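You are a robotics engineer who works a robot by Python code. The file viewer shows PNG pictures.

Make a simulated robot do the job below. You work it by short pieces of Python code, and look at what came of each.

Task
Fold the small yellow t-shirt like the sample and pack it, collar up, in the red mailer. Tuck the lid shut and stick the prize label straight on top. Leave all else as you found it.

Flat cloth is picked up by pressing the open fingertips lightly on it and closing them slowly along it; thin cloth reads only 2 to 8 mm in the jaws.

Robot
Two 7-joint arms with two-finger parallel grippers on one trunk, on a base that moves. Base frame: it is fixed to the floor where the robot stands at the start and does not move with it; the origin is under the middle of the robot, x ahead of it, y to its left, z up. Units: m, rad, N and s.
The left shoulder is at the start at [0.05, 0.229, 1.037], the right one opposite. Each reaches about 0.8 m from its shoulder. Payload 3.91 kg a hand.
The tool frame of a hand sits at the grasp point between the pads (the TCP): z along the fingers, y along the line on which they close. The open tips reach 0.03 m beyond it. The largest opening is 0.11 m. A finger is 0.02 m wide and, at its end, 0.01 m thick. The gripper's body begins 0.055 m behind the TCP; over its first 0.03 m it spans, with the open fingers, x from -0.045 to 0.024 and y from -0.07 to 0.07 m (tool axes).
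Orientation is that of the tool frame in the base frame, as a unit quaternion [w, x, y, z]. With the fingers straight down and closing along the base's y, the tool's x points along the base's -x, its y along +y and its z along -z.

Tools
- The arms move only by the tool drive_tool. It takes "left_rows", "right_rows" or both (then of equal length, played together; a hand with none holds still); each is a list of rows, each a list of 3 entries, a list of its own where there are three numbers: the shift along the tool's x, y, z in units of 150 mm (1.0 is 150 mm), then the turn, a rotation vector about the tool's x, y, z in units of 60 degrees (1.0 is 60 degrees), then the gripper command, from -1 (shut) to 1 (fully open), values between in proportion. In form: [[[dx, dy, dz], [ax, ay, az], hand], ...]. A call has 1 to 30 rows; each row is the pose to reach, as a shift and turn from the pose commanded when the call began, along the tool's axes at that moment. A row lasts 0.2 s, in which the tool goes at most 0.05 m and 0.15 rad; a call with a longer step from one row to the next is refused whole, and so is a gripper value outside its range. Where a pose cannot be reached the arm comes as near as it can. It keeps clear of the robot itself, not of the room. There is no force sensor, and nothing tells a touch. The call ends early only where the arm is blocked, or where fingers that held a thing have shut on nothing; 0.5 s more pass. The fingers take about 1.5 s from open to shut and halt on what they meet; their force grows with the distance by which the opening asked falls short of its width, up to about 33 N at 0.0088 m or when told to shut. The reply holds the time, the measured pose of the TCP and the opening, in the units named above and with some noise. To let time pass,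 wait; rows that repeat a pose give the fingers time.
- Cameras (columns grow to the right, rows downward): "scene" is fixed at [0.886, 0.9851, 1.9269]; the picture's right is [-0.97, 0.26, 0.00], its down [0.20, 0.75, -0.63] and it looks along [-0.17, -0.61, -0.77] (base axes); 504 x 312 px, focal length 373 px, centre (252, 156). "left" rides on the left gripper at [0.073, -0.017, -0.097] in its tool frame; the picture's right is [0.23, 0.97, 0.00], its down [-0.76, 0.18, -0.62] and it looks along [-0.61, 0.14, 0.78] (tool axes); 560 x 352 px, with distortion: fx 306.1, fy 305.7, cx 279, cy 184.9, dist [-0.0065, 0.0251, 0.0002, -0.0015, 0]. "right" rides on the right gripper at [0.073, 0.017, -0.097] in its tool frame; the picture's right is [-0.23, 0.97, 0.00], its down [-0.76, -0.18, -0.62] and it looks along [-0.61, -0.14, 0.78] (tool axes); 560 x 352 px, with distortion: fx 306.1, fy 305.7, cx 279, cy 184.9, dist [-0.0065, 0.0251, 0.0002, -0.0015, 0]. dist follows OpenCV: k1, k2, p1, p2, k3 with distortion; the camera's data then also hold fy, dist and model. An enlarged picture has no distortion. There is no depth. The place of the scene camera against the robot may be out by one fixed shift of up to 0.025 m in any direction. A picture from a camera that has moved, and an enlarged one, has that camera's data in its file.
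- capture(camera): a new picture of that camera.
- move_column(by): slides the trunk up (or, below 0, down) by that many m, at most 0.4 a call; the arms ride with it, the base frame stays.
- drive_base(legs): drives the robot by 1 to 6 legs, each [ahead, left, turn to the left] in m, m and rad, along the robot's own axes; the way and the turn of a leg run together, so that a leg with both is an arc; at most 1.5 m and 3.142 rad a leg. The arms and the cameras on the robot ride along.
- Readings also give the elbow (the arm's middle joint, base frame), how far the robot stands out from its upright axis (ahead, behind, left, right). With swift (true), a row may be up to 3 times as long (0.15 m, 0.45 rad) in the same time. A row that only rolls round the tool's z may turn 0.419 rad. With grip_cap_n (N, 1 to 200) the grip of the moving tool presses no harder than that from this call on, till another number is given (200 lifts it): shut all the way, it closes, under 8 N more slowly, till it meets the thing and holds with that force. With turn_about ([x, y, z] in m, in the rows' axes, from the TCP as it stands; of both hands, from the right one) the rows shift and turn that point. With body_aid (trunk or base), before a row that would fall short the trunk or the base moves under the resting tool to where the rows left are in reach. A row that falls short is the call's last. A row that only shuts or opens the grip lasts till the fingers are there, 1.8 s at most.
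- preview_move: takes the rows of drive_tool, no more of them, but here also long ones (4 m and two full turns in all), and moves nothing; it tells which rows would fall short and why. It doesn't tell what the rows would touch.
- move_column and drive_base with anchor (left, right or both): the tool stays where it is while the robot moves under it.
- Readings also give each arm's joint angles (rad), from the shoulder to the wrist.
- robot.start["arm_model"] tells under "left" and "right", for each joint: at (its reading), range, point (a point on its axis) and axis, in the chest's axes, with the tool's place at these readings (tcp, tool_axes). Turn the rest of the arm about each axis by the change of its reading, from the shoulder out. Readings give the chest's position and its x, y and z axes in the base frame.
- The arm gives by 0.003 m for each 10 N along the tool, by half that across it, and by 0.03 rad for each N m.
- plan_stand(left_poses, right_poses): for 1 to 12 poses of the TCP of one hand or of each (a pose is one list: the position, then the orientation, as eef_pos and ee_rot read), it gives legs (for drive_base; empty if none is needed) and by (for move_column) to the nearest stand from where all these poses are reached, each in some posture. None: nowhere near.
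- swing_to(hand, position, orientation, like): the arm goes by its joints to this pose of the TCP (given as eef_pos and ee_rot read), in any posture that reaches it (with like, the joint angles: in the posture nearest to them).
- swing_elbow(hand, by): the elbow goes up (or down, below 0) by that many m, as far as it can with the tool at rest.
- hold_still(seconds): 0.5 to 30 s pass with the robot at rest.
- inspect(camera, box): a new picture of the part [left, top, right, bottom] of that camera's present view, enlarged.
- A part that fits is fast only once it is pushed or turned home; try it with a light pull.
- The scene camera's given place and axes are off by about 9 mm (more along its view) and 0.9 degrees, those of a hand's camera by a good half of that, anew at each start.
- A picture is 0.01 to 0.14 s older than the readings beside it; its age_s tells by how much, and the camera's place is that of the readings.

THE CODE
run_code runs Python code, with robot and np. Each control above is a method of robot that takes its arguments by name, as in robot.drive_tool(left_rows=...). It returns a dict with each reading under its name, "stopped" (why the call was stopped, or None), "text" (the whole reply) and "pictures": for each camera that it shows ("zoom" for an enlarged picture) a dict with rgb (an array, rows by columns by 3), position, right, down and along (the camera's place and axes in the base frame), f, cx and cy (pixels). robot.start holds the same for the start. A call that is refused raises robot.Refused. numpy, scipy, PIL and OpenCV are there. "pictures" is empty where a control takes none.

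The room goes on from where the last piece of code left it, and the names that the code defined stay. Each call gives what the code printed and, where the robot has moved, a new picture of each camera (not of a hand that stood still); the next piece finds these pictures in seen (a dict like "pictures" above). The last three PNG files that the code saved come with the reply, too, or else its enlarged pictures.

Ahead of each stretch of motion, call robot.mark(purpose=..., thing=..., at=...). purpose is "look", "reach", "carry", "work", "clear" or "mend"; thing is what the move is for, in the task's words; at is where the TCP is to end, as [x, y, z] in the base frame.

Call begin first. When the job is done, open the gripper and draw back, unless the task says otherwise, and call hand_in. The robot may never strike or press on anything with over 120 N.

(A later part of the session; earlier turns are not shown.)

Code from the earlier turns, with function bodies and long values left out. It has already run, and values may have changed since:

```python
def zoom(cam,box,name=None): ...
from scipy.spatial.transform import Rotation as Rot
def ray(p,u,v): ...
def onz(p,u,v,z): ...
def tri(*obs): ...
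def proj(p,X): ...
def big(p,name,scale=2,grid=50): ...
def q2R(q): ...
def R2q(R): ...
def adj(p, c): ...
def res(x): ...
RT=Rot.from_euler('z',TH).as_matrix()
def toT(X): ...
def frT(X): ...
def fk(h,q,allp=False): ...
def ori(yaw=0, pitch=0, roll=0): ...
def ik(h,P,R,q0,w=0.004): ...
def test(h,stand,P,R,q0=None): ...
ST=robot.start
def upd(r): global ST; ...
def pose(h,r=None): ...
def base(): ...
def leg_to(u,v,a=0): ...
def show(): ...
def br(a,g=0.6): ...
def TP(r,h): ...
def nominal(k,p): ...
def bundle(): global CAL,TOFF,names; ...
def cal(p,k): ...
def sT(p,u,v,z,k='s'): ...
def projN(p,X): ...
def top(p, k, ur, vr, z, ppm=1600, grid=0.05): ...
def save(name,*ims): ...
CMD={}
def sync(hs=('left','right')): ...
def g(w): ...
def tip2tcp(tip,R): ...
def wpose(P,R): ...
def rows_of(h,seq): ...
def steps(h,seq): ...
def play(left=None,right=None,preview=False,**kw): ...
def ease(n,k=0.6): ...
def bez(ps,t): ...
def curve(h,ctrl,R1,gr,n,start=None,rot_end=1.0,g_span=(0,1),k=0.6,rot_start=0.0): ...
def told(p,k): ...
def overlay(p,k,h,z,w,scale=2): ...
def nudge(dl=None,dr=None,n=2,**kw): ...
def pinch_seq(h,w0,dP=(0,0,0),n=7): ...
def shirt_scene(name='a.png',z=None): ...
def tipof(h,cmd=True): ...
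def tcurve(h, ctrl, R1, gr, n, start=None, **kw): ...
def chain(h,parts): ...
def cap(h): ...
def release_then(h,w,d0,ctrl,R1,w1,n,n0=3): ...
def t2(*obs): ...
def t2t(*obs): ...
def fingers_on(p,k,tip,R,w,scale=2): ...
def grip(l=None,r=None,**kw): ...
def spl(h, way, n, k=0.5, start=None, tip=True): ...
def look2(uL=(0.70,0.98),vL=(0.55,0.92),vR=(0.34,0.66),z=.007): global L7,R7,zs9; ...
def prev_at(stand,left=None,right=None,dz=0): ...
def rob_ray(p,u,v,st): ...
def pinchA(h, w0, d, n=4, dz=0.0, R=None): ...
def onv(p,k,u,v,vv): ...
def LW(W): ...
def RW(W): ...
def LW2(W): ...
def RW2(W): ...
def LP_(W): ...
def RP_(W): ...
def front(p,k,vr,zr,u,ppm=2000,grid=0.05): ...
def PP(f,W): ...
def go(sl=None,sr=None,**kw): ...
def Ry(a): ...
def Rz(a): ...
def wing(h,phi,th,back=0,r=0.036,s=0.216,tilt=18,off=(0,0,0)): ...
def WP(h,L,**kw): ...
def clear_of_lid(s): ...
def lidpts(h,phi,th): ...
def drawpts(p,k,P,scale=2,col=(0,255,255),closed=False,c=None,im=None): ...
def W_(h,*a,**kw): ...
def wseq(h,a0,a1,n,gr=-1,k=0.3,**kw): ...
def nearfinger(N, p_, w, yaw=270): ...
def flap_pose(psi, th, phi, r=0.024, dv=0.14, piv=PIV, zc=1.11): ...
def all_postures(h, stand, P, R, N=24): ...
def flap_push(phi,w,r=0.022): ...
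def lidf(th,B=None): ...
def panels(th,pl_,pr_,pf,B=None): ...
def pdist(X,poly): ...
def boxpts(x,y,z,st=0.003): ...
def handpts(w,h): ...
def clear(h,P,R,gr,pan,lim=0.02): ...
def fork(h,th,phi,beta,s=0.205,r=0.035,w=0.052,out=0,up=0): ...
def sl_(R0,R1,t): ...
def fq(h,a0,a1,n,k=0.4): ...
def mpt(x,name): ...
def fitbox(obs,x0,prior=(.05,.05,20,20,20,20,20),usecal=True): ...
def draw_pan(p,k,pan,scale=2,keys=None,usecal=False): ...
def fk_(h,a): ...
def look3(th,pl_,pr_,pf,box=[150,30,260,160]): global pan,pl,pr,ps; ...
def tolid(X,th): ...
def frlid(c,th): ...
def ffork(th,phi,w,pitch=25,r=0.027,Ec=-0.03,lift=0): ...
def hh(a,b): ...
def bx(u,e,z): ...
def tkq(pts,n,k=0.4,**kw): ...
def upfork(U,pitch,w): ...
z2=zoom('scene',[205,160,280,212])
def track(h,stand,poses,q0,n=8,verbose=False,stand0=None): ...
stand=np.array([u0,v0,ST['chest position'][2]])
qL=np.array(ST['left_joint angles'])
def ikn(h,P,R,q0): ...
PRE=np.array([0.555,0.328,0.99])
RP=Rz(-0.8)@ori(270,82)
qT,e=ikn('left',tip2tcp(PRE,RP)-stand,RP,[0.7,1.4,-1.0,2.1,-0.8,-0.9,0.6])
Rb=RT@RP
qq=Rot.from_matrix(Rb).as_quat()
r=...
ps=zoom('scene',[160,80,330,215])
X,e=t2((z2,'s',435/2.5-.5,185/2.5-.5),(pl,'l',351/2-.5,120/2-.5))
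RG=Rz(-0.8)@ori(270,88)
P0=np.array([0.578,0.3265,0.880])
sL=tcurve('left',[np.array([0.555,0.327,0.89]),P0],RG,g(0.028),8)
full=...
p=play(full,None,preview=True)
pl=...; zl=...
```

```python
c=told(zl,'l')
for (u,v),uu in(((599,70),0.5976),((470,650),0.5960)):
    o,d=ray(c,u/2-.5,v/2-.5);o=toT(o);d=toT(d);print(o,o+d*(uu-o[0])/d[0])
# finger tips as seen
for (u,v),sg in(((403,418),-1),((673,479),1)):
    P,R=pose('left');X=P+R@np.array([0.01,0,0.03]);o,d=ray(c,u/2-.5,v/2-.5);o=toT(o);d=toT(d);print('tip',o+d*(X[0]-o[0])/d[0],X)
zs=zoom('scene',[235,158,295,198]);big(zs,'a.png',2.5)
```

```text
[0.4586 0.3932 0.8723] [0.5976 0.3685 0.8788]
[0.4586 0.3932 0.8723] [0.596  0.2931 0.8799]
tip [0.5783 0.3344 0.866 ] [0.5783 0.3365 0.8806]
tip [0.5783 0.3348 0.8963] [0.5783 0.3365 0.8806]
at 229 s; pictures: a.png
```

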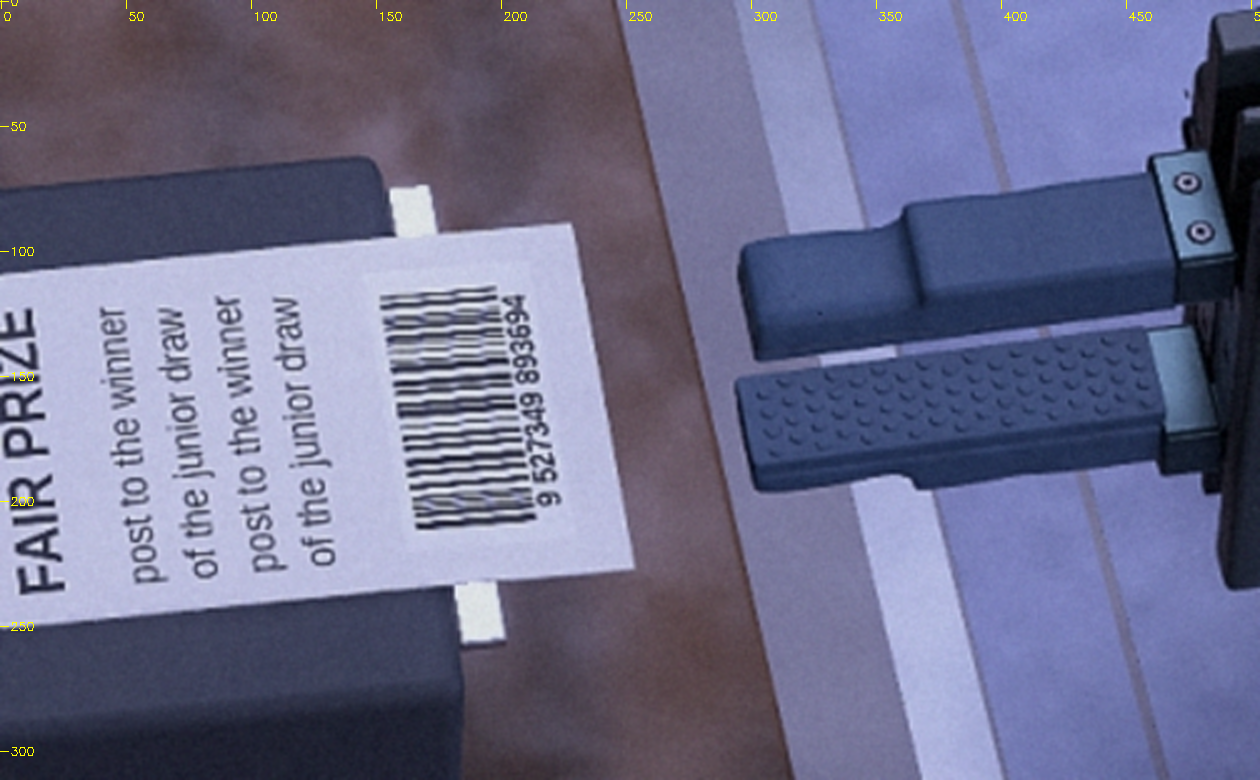

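```python
print(sT(zs,746/2.5-.5,370/2.5-.5,0.881),sT(zs,601/2.5-.5,383/2.5-.5,0.880))
PG=np.array([0.6185,0.3295,0.8787])
sL=tcurve('left',[np.array([0.595,0.3295,0.879]),PG],RG,g(0.016),4)
robot.mark(purpose='reach',thing='prize label',at=frT(sL[-1][0]).tolist())
go(sL,None)
zs=zoom('scene',[235,158,295,198]);big(zs,'a.png',2.5);zl=zoom('left',[180,40,380,220]);big(zl,'b.png')
```

```text
[0.5715 0.3291 0.881 ] [0.5971 0.3275 0.88  ]
left 4 max step [0.013 0.   ]
every row is in reach
left at [0.5887 0.3301 0.8801] lag [0.2 0.2 0.4] rot err [-0.002 -0.003  0.004] w 0.0159
t 229.8 chest z 1.1719
at 230 s; pictures: scene, left, a.png, b.png
```

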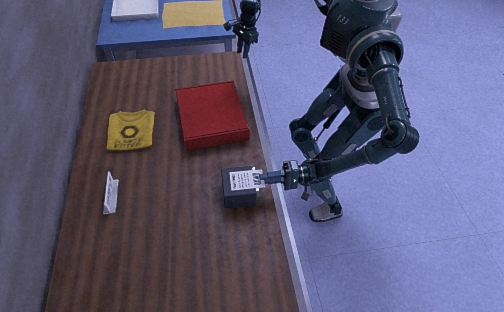

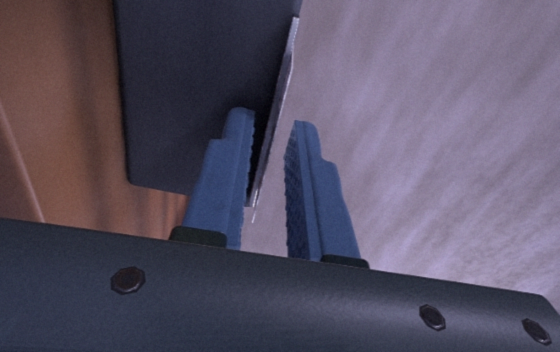

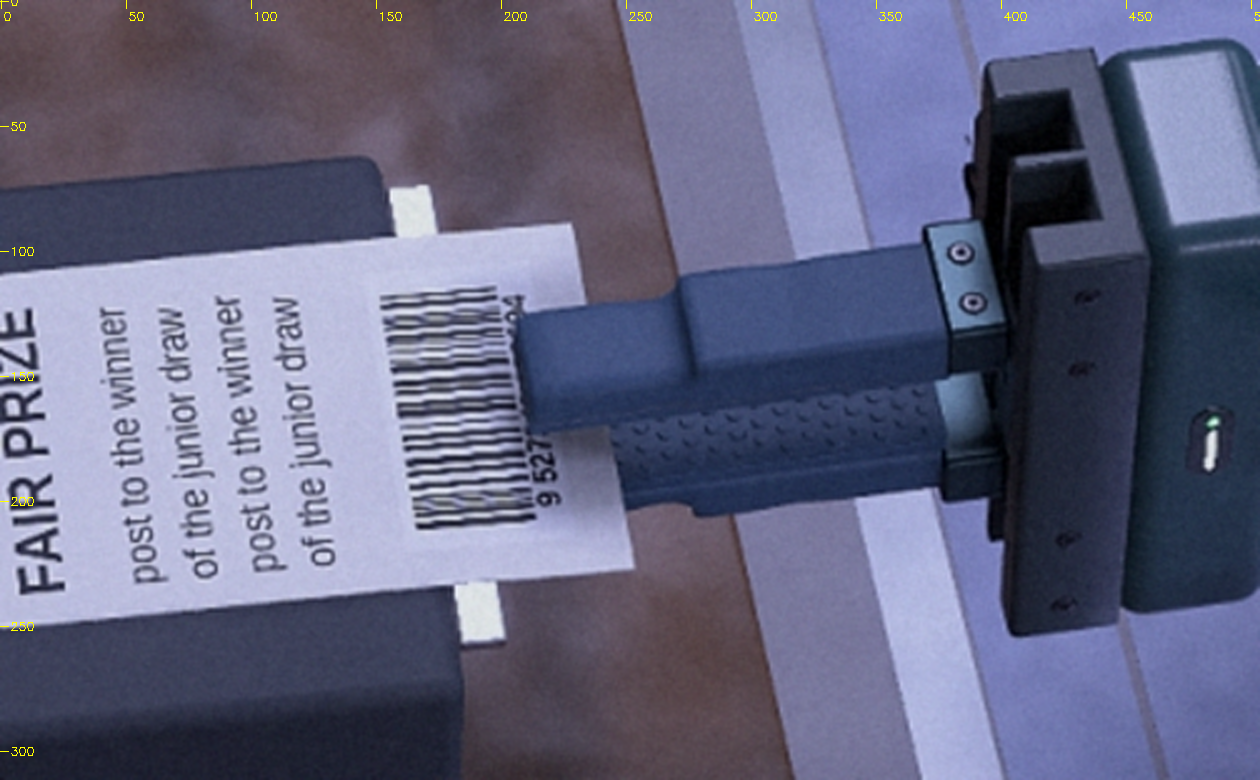

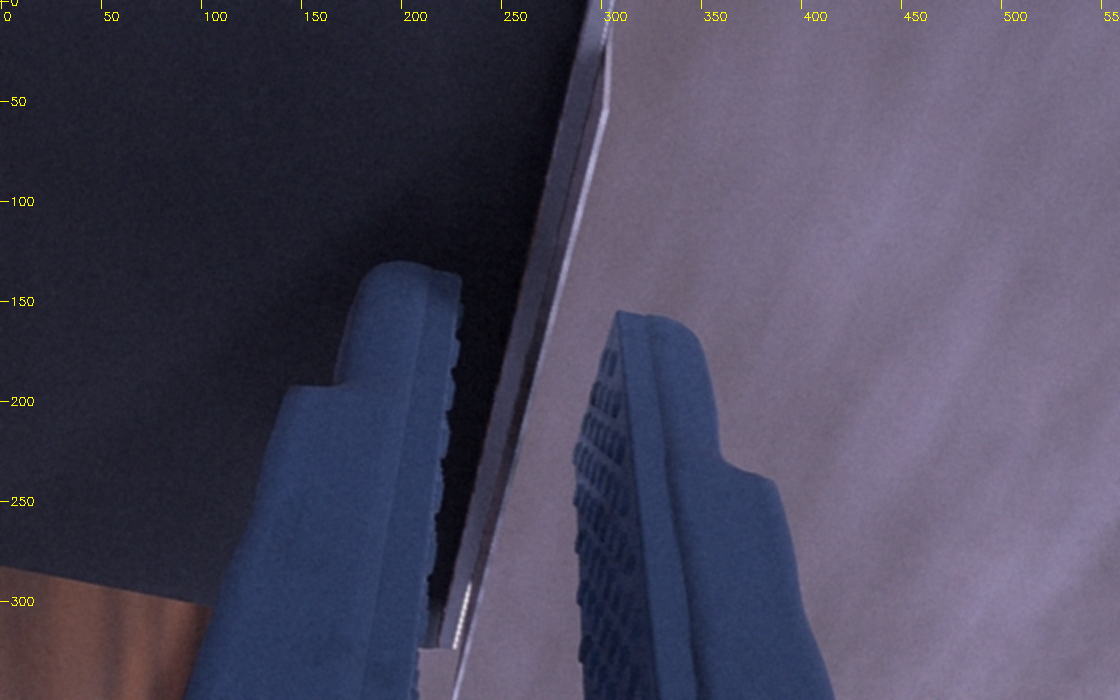

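```python
P,R=CMD['left'];P1=P+[0.002,0,0]
play([(P1,R,g(0.014)),(P1,R,-1)],None,grip_cap_n=25)
robot.mark(purpose='carry',thing='prize label',at=frT(P1+[-0.02,0,0.016]).tolist())
sL=curve('left',[P1+[-0.018,0,0.016]],Rz(-0.8)@ori(270,86),-1,4)
go(sL,None)
zs=zoom('scene',[215,155,295,210]);big(zs,'a.png',2.5);zl=zoom('left',[160,0,400,220]);big(zl,'b.png')
```

```text
left at [0.5907 0.3299 0.8823] lag [ 0.2 -0.   2.6] rot err [-0.002 -0.009  0.006] w 0.0003
t 230.7 chest z 1.1718
left 4 max step [0.008 0.011]
every row is in reach
left at [0.5727 0.3301 0.8969] lag [0.2 0.1 1.2] rot err [-0.004  0.     0.006] w 0.0003
t 232.0 chest z 1.1717
at 232 s; pictures: scene, left, a.png, b.png
```

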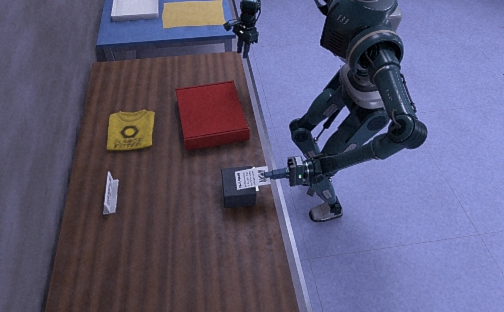

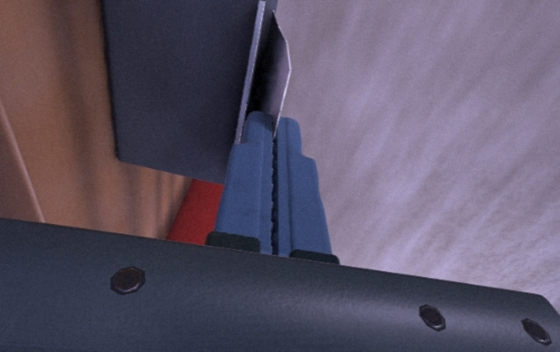

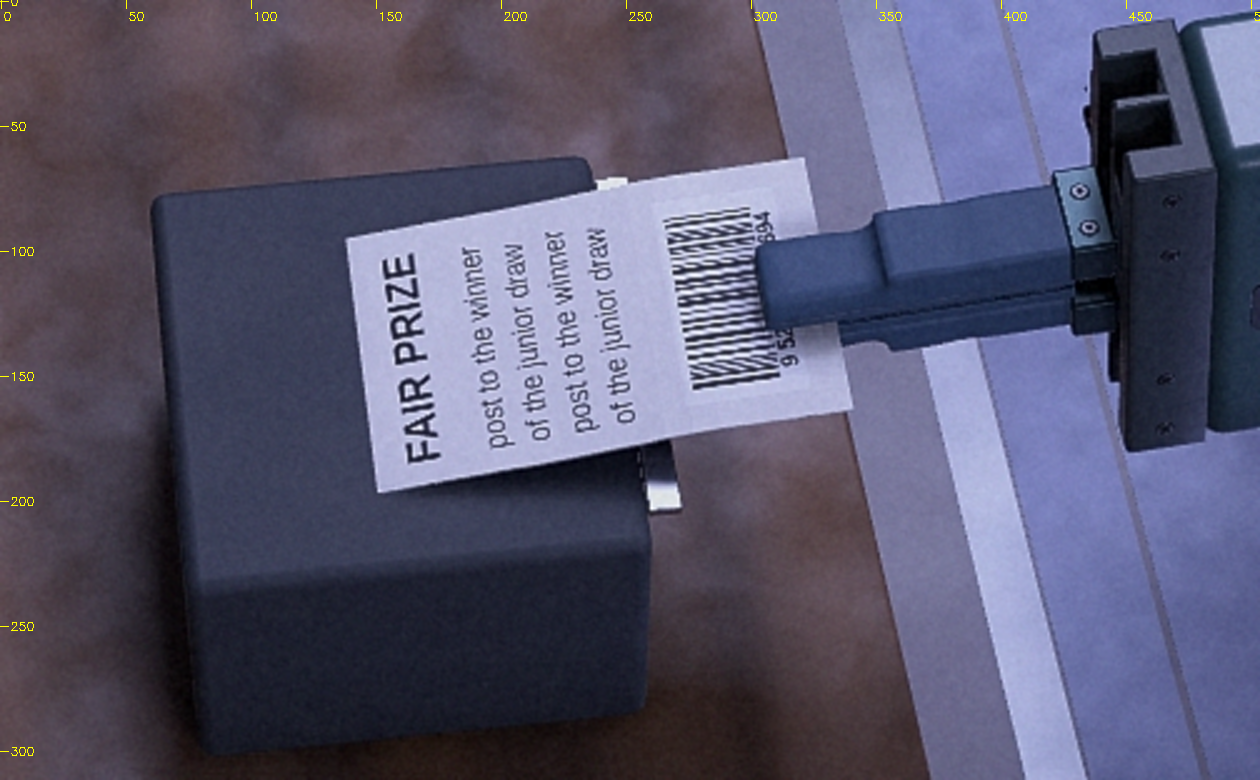

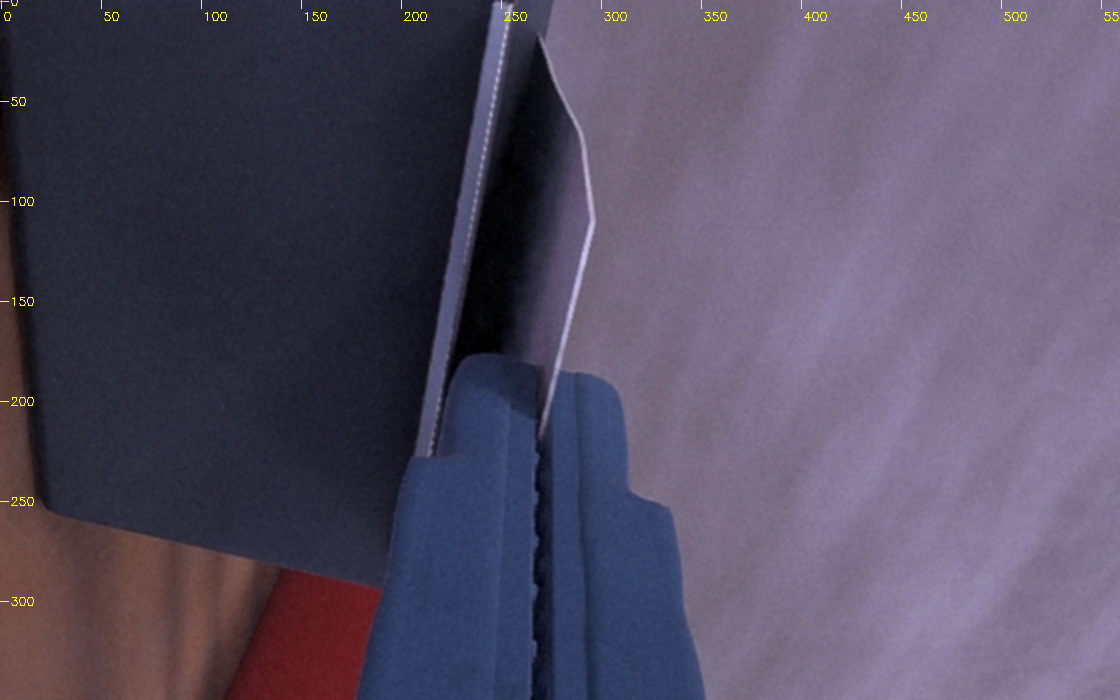

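```python
zb=zoom('scene',[168,76,258,156]);big(zb,'a.png',3)
im=top(zb,'s',(0.60,0.91),(-0.24,0.13),0.863,ppm=3000);save('b.png',br(im,.8))
for u,v,z in((346,238,.882),(378,492,.882),(852,409,.895),(804,158,.895)): print(sT(zs,u/2.5-.5,v/2.5-.5,z))
```

```text
[0.6912 0.2896 0.882 ]
[0.6931 0.3653 0.882 ]
[0.5804 0.367  0.895 ]
[0.5782 0.2912 0.895 ]
at 232 s; pictures: a.png, b.png
```

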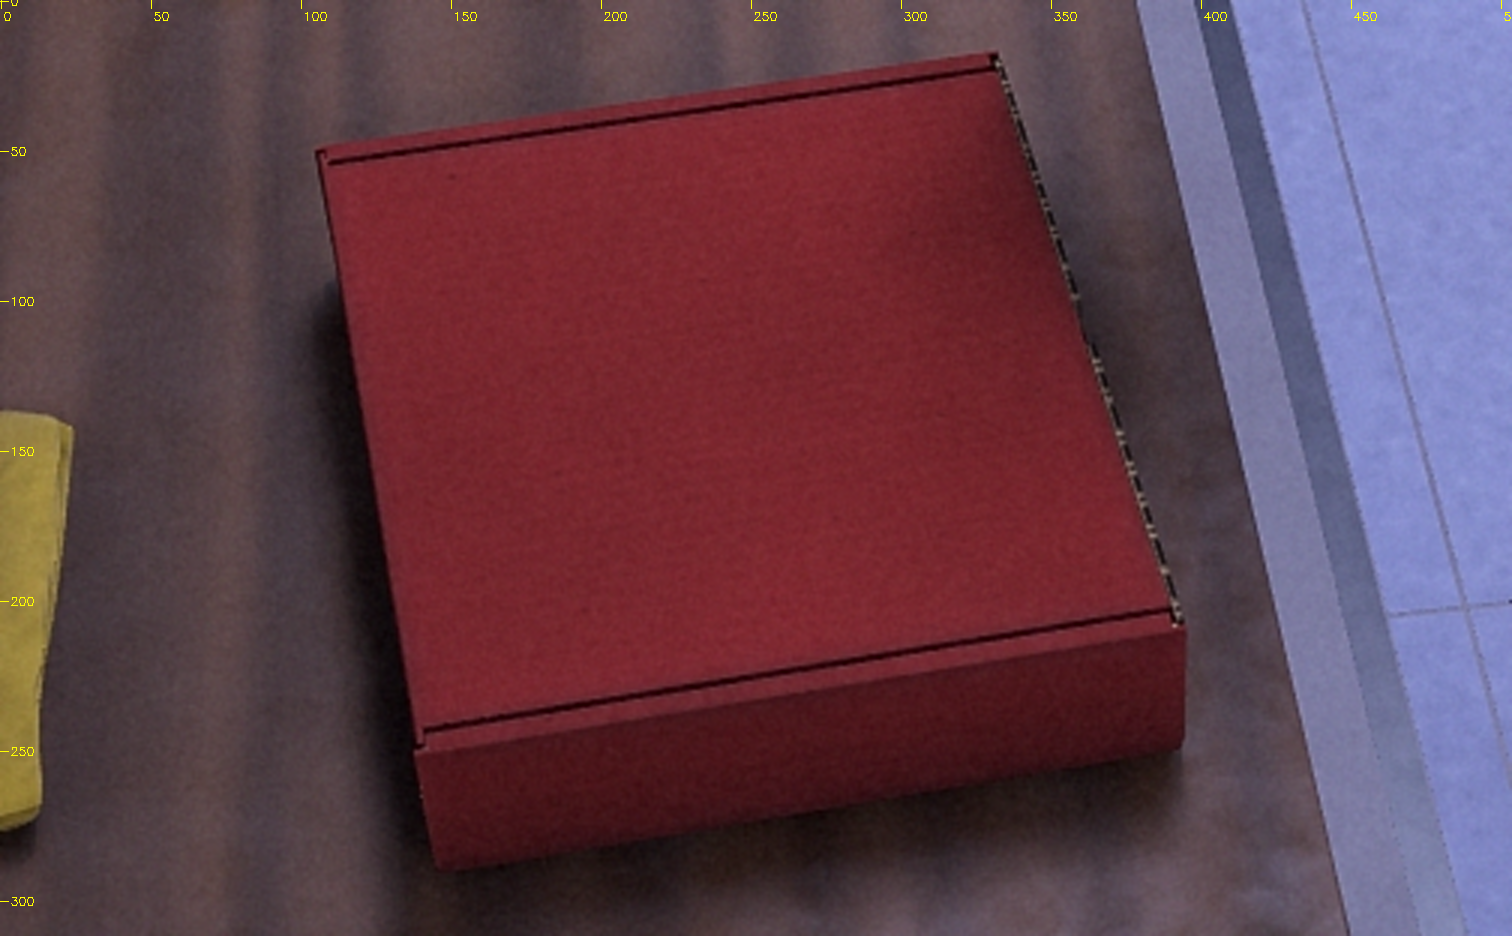

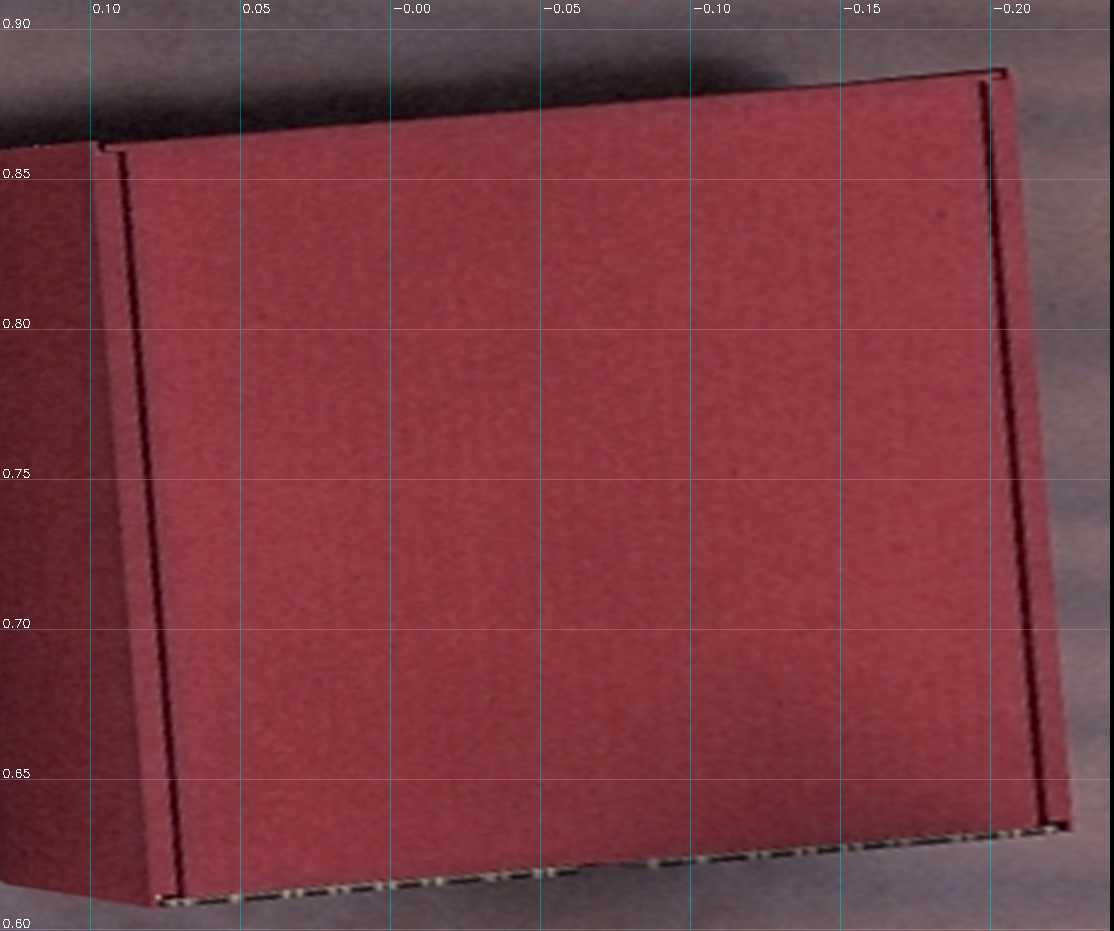

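```python
CB=np.array([0.7477,-0.0642,0.863]);PSI=4.55
BOX=dict(H=CB+Rz(PSI)@np.array([0.1265,0,-0.003]),psi=PSI);pan=panels(0,90,90,90)
def lb(du,dv=0,dz=0): return CB+Rz(PSI)@np.array([du,dv,dz])
RL=lambda p: Rz(4.85)@ori(270,p)
Lfin=(tip2tcp(lb(-0.038,0,0.0105),RL(62)),RL(62),-1)
print(clear('left',*Lfin,pan,0.03))
sh=np.array([0.19,-0.344,1.172]);res=[]
for az in(15,30,45,60,75):
  for lean in(15,20,25,30):
    for yaw in(-180,-135,-90):
        R=Rz(az)@ori(yaw,lean);T=lb(0.040);d=np.linalg.norm(T-R[:,2]*0.22-sh)
        if d<0.596: res.append((round(hh(Lfin,(tip2tcp(T,R),R,g(0.02) if yaw==-180 else -1)),3),az,lean,yaw,round(d,3)))
for r in sorted(res)[::-1][:14]: print(r)
```

```text
f+/lid:13 f-/lid:5 body/lid:15 body/flap:15 body/fw:12
(np.float64(0.015), 60, 30, -135, np.float64(0.586))
(np.float64(0.015), 45, 25, -135, np.float64(0.585))
(np.float64(0.013), 60, 30, -180, np.float64(0.586))
(np.float64(0.009), 30, 20, -180, np.float64(0.595))
(np.float64(0.007), 30, 20, -90, np.float64(0.595))
(np.float64(0.006), 45, 30, -135, np.float64(0.571))
(np.float64(0.006), 15, 25, -180, np.float64(0.58))
(np.float64(0.005), 30, 20, -135, np.float64(0.595))
(np.float64(0.004), 45, 25, -90, np.float64(0.585))
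(np.float64(0.003), 30, 25, -135, np.float64(0.579))
(np.float64(0.002), 45, 30, -90, np.float64(0.571))
(np.float64(0.002), 45, 30, -180, np.float64(0.571))
(np.float64(0.002), 45, 25, -180, np.float64(0.585))
(np.float64(0.002), 30, 30, -180, np.float64(0.564))
at 232 s; pictures: none, as the robot has not moved
```

```python
for yaw,pit,rol,w in((-180,0,0,0.026),(-180,-4,0,0.026),(-180,3,0,0.026)):
    R=Rz(PSI)@ori(yaw,pit,rol);print(yaw,pit,hh(Lfin,(tip2tcp(lb(0.042),R),R,g(w))))
qL=np.array(ST['left_joint angles']);qR=np.array(ST['right_joint angles']);RV=Rz(PSI)@ori(-180,0)
for st in((0.22,-0.12),(0.22,-0.07),(0.20,-0.04),(0.24,-0.10),(0.18,0.0)):
    stand=np.array([*st,1.172]);print(st,'right dist',np.linalg.norm(lb(0.042)+[0,0,0.22]-stand-[0.05,-0.229,0]).round(3))
    d=np.array([st[0]-0.14,st[1]+0.115,0])
    poses=[(np.array([0.59,0.31,0.95])+d,ori(270,80)),(np.array([0.62,0.12,0.96])+d,ori(270,74)),(lb(-0.03,0,0.08),RL(68)),(lb(-0.038,0,0.0105),RL(62)),(lb(-0.10,0,0.04),RL(62))]
    for r in track('left',stand,poses,qL)[2:]: print('   L',*r)
    for r in track('right',stand,[(lb(0.042,0,0.05),RV),(lb(0.042),RV)],qR)[1:]: print('   R',*r)
```

```text
-180 0 0.06532649622519299
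-180 -4 0.06649055217585755
-180 3 0.06332882941231616
(0.22, -0.12) right dist 0.601
   L 0.0 [ 0.8   0.39 -1.34  2.08 -0.31 -1.68 -0.2 ] [0.48 0.21 0.97]
   L 0.0 [ 0.71  0.4  -1.38  1.98 -0.3  -1.59 -0.13] [0.46 0.21 0.95]
   L 0.0 [ 0.68  0.38 -1.43  2.18 -0.37 -1.81 -0.17] [0.46 0.21 0.94]
   R 0.0 [ 1.44 -0.26 -1.72  0.5  -1.52  1.4   0.68] [ 0.56 -0.25  1.13]
(0.22, -0.07) right dist 0.578
   L 0.0 [ 0.81  0.23 -1.36  1.95 -0.34 -1.73 -0.21] [0.49 0.21 0.96]
   L 0.0 [ 0.72  0.24 -1.39  1.86 -0.32 -1.64 -0.14] [0.47 0.21 0.94]
   L 0.0 [ 0.69  0.21 -1.45  2.05 -0.39 -1.85 -0.18] [0.47 0.2  0.94]
   R 0.0 [ 1.47 -0.04 -1.73  0.79 -1.53  1.39  0.76] [ 0.58 -0.27  1.14]
(0.2, -0.04) right dist 0.585
   L 0.0 [ 0.84  0.13 -1.36  1.81 -0.33 -1.69 -0.21] [0.48 0.21 0.97]
   L 0.0 [ 0.76  0.14 -1.38  1.72 -0.31 -1.6  -0.14] [0.47 0.21 0.95]
   L 0.0 [ 0.72  0.12 -1.43  1.92 -0.36 -1.82 -0.17] [0.46 0.21 0.94]
   R 0.0 [ 1.47 -0.02 -1.73  0.72 -1.52  1.39  0.66] [ 0.56 -0.24  1.14]
(0.24, -0.1) right dist 0.574
   L 0.0 [ 0.77  0.33 -1.37  2.08 -0.36 -1.75 -0.21] [0.5  0.21 0.96]
   L 0.0 [ 0.69  0.34 -1.4   1.99 -0.35 -1.66 -0.14] [0.48 0.21 0.94]
   L 0.0 [ 0.65  0.3  -1.46  2.17 -0.42 -1.88 -0.18] [0.47 0.2  0.93]
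   R 0.0 [ 1.47 -0.08 -1.74  0.83 -1.54  1.39  0.84] [ 0.6  -0.28  1.14]
(0.18, 0.0) right dist 0.591
   L 0.0 [ 0.88  0.   -1.35  1.63 -0.32 -1.64 -0.19] [0.47 0.21 0.98]
   L 0.0 [ 0.79  0.   -1.38  1.54 -0.3  -1.55 -0.14] [0.45 0.21 0.96]
   L 0.0 [ 0.76 -0.01 -1.42  1.75 -0.34 -1.77 -0.17] [0.45 0.21 0.95]
   R 0.0 [ 1.46  0.03 -1.72  0.65 -1.51  1.39  0.54] [ 0.54 -0.22  1.14]
at 232 s; pictures: none, as the robot has not moved
```

```python
u0,v0,a0=base();STD=(0.215,-0.07);dB=np.array([STD[0]-u0,STD[1]-v0,0])
HL=lb(-0.03,0,0.105)-dB;HR=lb(0.05,-0.12,0.075)-dB
tl=tipof('left')
sL=spl('left',[(np.array([0.60,0.322,0.945]),ori(270,82),-1),(np.array([0.625,0.19,0.972]),Rz(1)@ori(270,76),-1),(np.array([0.645,0.02,0.975]),Rz(3.5)@ori(270,71),-1),(HL,RL(69),-1)],20,k=0.45)
sR=tcurve('right',[HR],RV,g(0.026),20)
print(min(hh(a,b) for a,b in zip(sL[-4:],sR[-4:])))
robot.mark(purpose='carry',thing='prize label',at=frT(tip2tcp(HL+dB,RL(69))).tolist())
ok=go(sL,sR)
zs=zoom('scene',[168,66,288,156]);big(zs,'a.png',2.5);pl=cap('left');big(pl,'b.png');show()
```

```text
0.06834056145187514
left 20 max step [0.045 0.027]
right 20 max step [0.01  0.031]
every row is in reach
left at [ 0.6174 -0.1134  0.9797] lag [2.3 0.3 0.9] rot err [-0.002 -0.002  0.002] w 0.0003
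right at [ 0.732  -0.2248  0.9677] lag [-0.4 -0.2 -0.3] rot err [-0.002  0.002  0.005] w 0.0261
t 237.0 chest z 1.1713
left [ 0.6174 -0.1134  0.9797] z-axis [ 0.931  0.08  -0.357] y-axis [0.355 0.033 0.934] w 0.0003 q [ 0.87  0.24 -1.35  1.99 -0.3  -1.76 -0.23]
right [ 0.732  -0.2248  0.9677] z-axis [-0.002 -0.002 -1.   ] y-axis [ 0.084 -0.996  0.002] w 0.0261 q [ 1.61  0.27 -1.69  1.01 -1.48  1.5   0.65]
base [ 0.1403 -0.1148  0.0071] chest z 1.1713 t 237.0
at 237 s; pictures: scene, right, left, a.png, b.png
```

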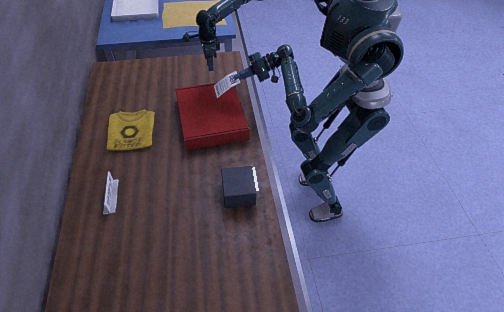

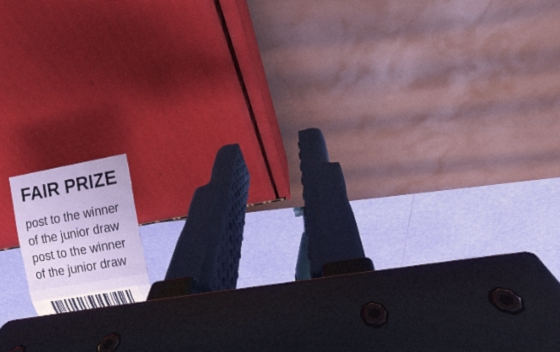

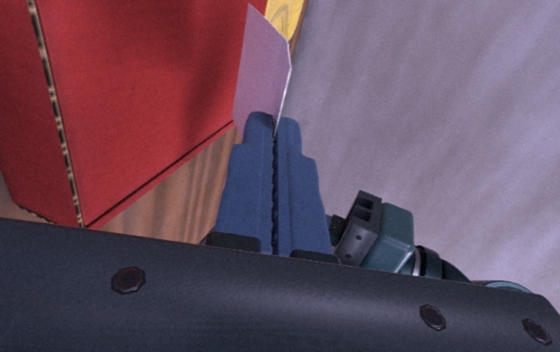

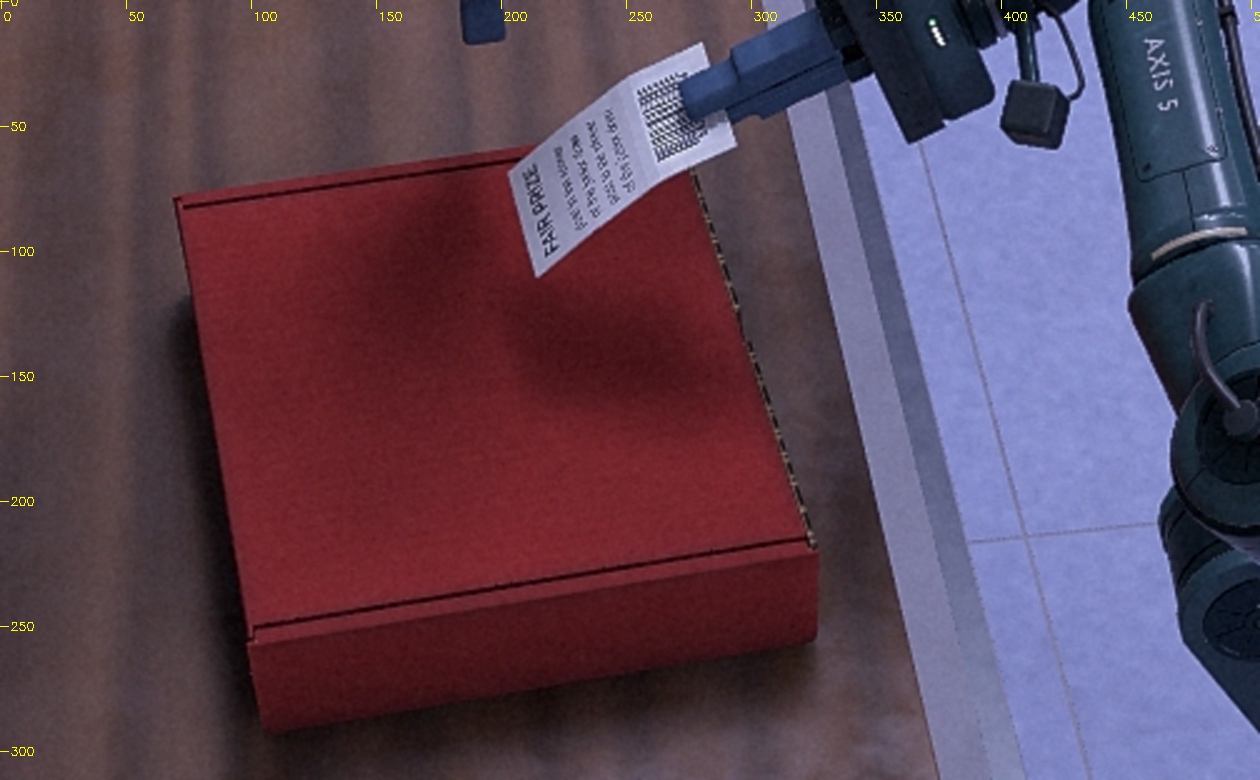

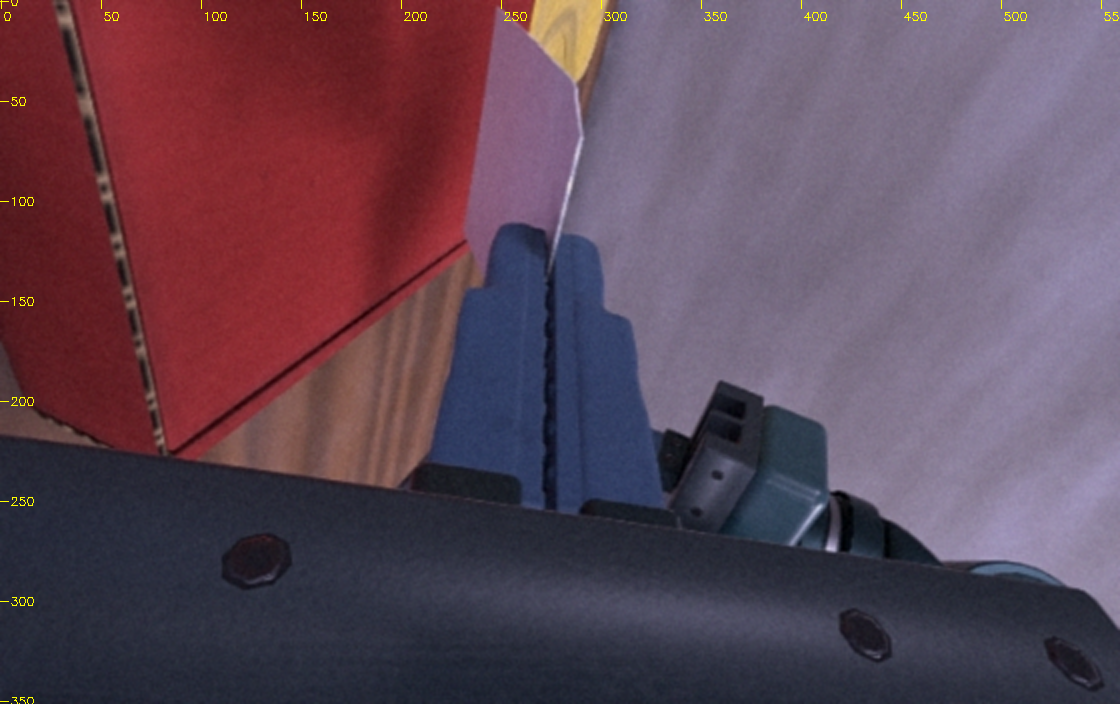

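```python
r=robot.drive_base(legs=[leg_to(*STD,0.007)]);upd(r);print(r.get('stopped'));sync();show()
zs=zoom('scene',[180,78,250,132]);big(zs,'a.png',2.5);pr=cap('right');big(pr,'b.png');pl=cap('left');big(pl,'c.png')
```

```text
None
left [ 0.6929 -0.0699  0.9798] z-axis [ 0.931  0.079 -0.357] y-axis [0.356 0.031 0.934] w 0.0003 q [ 0.87  0.24 -1.35  1.99 -0.3  -1.76 -0.23]
right [ 0.8074 -0.1812  0.9671] z-axis [-0.002 -0.002 -1.   ] y-axis [ 0.074 -0.997  0.002] w 0.0261 q [ 1.61  0.27 -1.69  1.01 -1.48  1.49  0.66]
base [ 0.2175 -0.077   0.0021] chest z 1.171 t 238.4
at 238 s; pictures: scene, right, left, a.png, b.png, c.png
```

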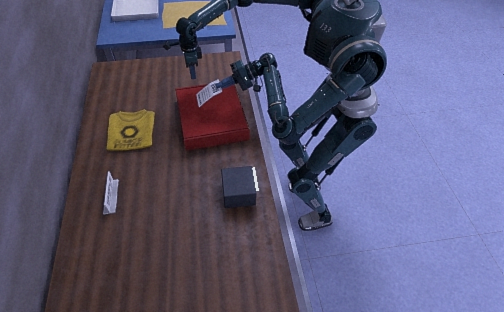

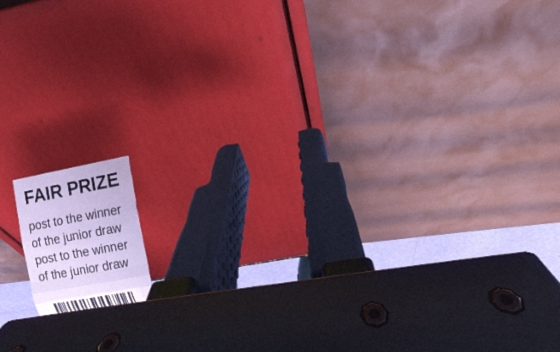

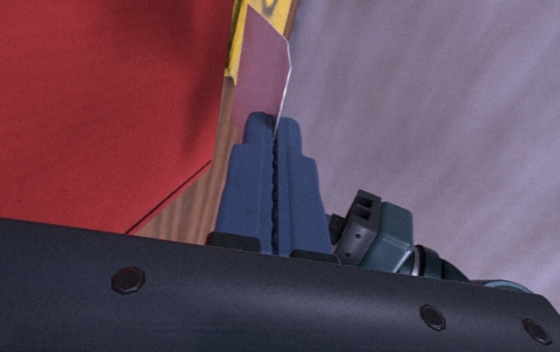

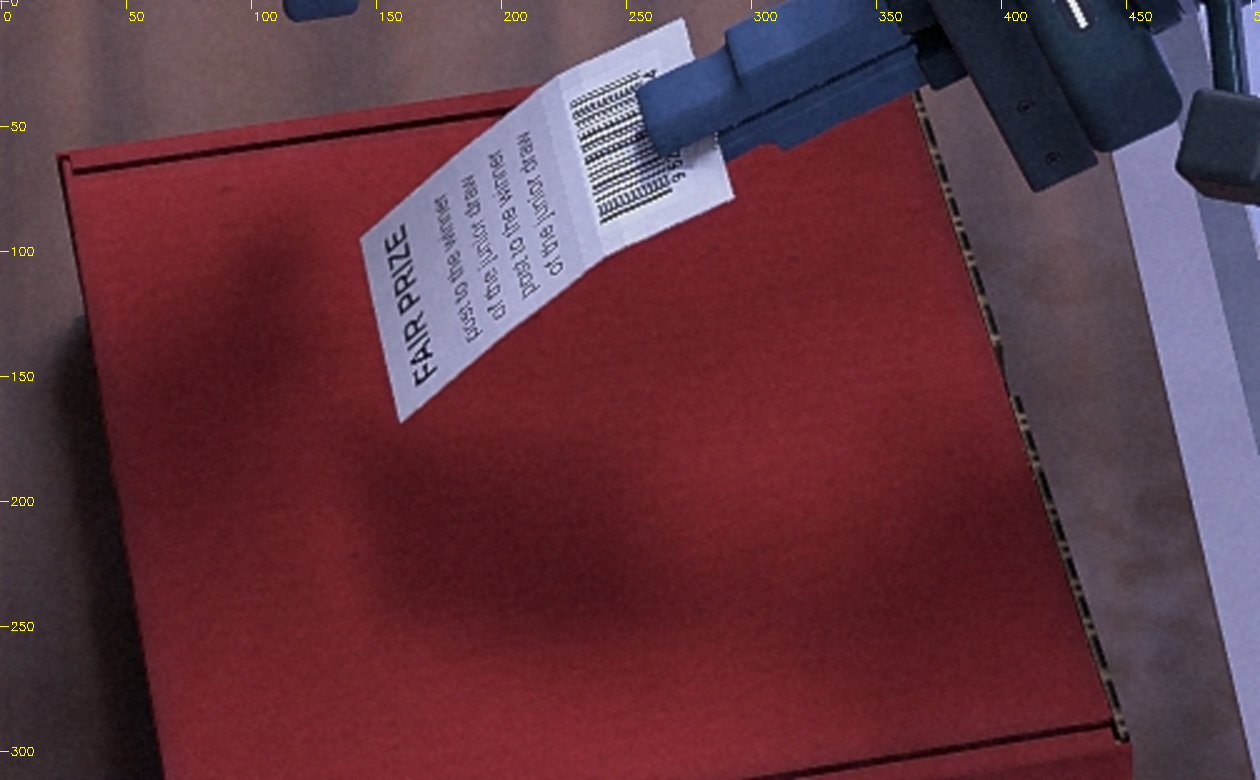

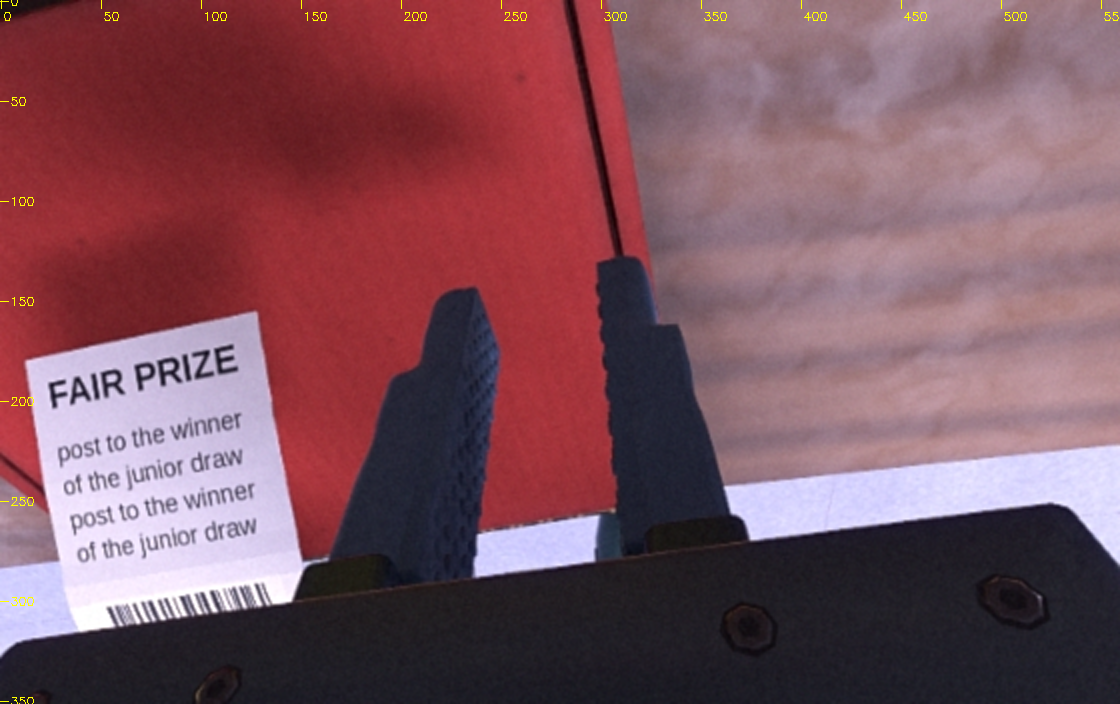

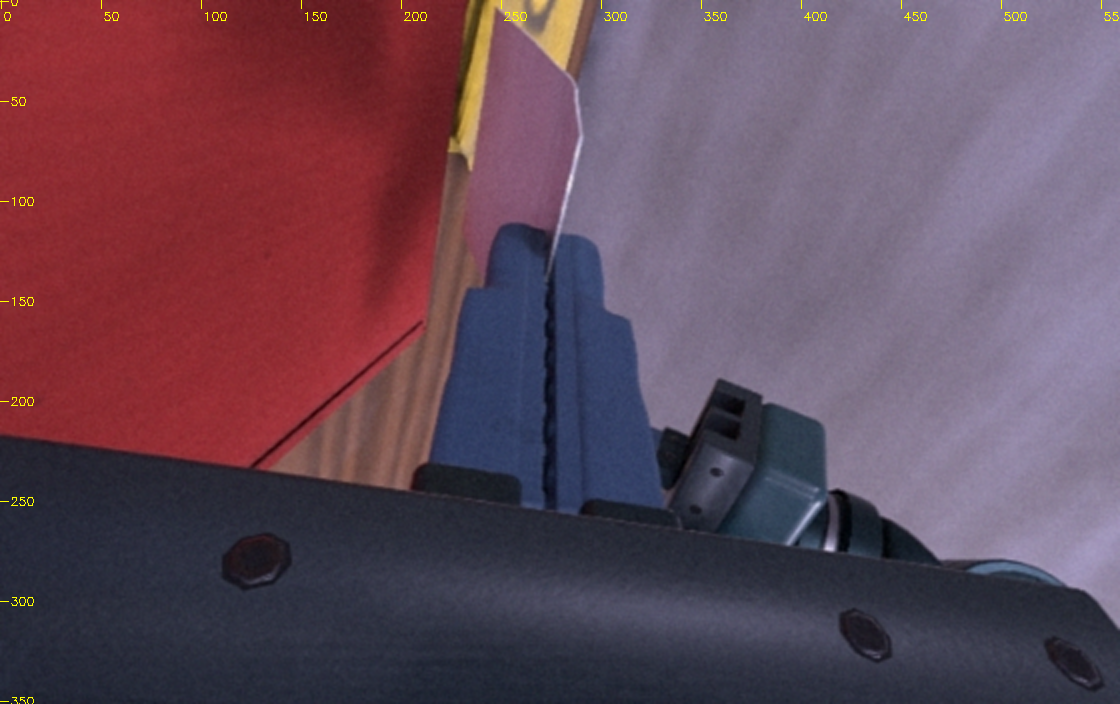

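```python
def S_(u,v): return (zs,'s',u/2.5-.5,v/2.5-.5)
def R_(u,v): return (pr,'r',u/2-.5,v/2-.5)
def L_(u,v): return (pl,'l',u/2-.5,v/2-.5)
def inb(X): return (Rz(-PSI)@(X-CB)).round(4)
for nm,ob in (('far-',[S_(360,238),R_(257,311)]),('far+',[S_(401,423),R_(25,360)]),('far+L',[S_(401,423),L_(495,7)]),('kink+',[S_(604,258),L_(576,85)]),('near+',[S_(735,197),L_(583,137)])):
    X,e=t2(*ob);print(nm,inb(X),e)
print('tip told',inb(tipof('left',False)))
for nm,a,b,z in(('far',(360,238),(401,423),0.906),('kink',(556,75),(604,258),0.962),('near',(682,17),(735,197),0.975)):
    A=sT(zs,a[0]/2.5-.5,a[1]/2.5-.5,z);B=sT(zs,b[0]/2.5-.5,b[1]/2.5-.5,z);d=B-A;print(nm,inb(A),inb(B),np.degrees(np.arctan2(-d[0],d[1])).round(2),np.linalg.norm(d).round(4))
A=sT(pr,257/2-.5,311/2-.5,0.906,'r');B=sT(pr,25/2-.5,360/2-.5,0.906,'r');d=B-A;print('R far',np.degrees(np.arctan2(-d[0],d[1])).round(2),np.linalg.norm(d).round(4))
A=sT(pr,570/2-.5,0,0.863,'r');B=sT(pr,620/2-.5,254/2-.5,0.863,'r');d=A-B;print('R box gap',np.degrees(np.arctan2(d[1],d[0])).round(2),inb(A),inb(B))
A=sT(pr,612/2-.5,513/2-.5,0.862,'r');B=sT(pr,302/2-.5,560/2-.5,0.862,'r');d=B-A;print('R box front',np.degrees(np.arctan2(-d[0],d[1])).round(2),inb(A),inb(B))
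```

```text
far- [ 0.0495 -0.0366  0.0502] [0.0011, 0.0011]
far+ [0.0493 0.0406 0.0502] [0.0013, 0.0013]
far+L [0.0483 0.0354 0.0488] [0.0021, 0.0021]
kink+ [-0.0109  0.0359  0.0958] [0.0014, 0.0014]
near+ [-0.047   0.0368  0.1098] [0.0006, 0.0006]
tip told [-0.0271 -0.0012  0.1061]
far [ 0.048  -0.0457  0.043 ] [0.0476 0.0321 0.043 ] 4.83 0.0778
kink [-0.0101 -0.0353  0.099 ] [-0.0104  0.0418  0.099 ] 4.77 0.0771
near [-0.0459 -0.0362  0.112 ] [-0.0465  0.0403  0.112 ] 4.98 0.0765
R far 4.6 0.0808
R box gap 4.52 [ 0.0985 -0.1402  0.    ] [ 0.018  -0.1402  0.    ]
R box front 4.86 [-0.1261 -0.1109 -0.001 ] [-0.127   0.0628 -0.001 ]
at 238 s; pictures: none, as the robot has not moved
```

```python
TO=np.array([0.004,-0.001,0.002])
def lay(al,pit,lift=0):
    a=np.radians(al);b=np.radians(90-pit)
    k=np.array([0.0575-0.0763*np.cos(a),0,0.0763*np.sin(a)+lift]);t=k+0.0217*np.array([-np.cos(b),0,np.sin(b)])+TO
    return lb(*t),Rz(4.75)@ori(270,pit),-1
way=[lay(38,69,0.02),lay(38,68,0.0),lay(24,66,0),lay(11,63.5,0),lay(1.2,62,0.0005)]
sL=spl('left',way,13,k=0.5)
RV=Rz(PSI)@ori(-180,0)
sR=spl('right',[(lb(0.058,-0.085,0.072),RV,g(0.026)),(lb(0.047,-0.025,0.055),RV,g(0.026)),(lb(0.036,0.002,0.018),RV,g(0.026))],13,k=0.5)
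print([round(hh(a,b),3) for a,b in zip(sL,sR)][::3],[clear('left',a[0]-Rz(PSI)@TO,a[1],a[2],pan,0.02) for a in sL[-5::2]])
robot.mark(purpose='carry',thing='prize label',at=frT(sL[-1][0]).tolist())
go(sL,sR)
zs=zoom('scene',[180,84,250,138]);big(zs,'a.png',2.5);pr=cap('right');big(pr,'b.png');pl=cap('left');big(pl,'c.png')
```

```text
[np.float64(0.069), np.float64(0.08), np.float64(0.065), np.float64(0.061), np.float64(0.055)] ['body/lid:19 body/flap:19 body/fw:16', 'f-/lid:12 body/lid:17 body/flap:17 body/fw:15', 'f+/lid:15 f-/lid:6 body/lid:16 body/flap:16 body/fw:13']
left 13 max step [0.01 0.02]
right 13 max step [0.021 0.002]
every row is in reach
left at [ 0.6872 -0.0705  0.8916] lag [-0.3 -0.4  0.2] rot err [ 0.    -0.005  0.001] w 0.0003
right at [ 0.7834 -0.0594  0.911 ] lag [-0.1 -0.   0. ] rot err [-0.002  0.004  0.001] w 0.0261
t 242.0 chest z 1.1711
at 242 s; pictures: scene, right, left, a.png, b.png, c.png
```

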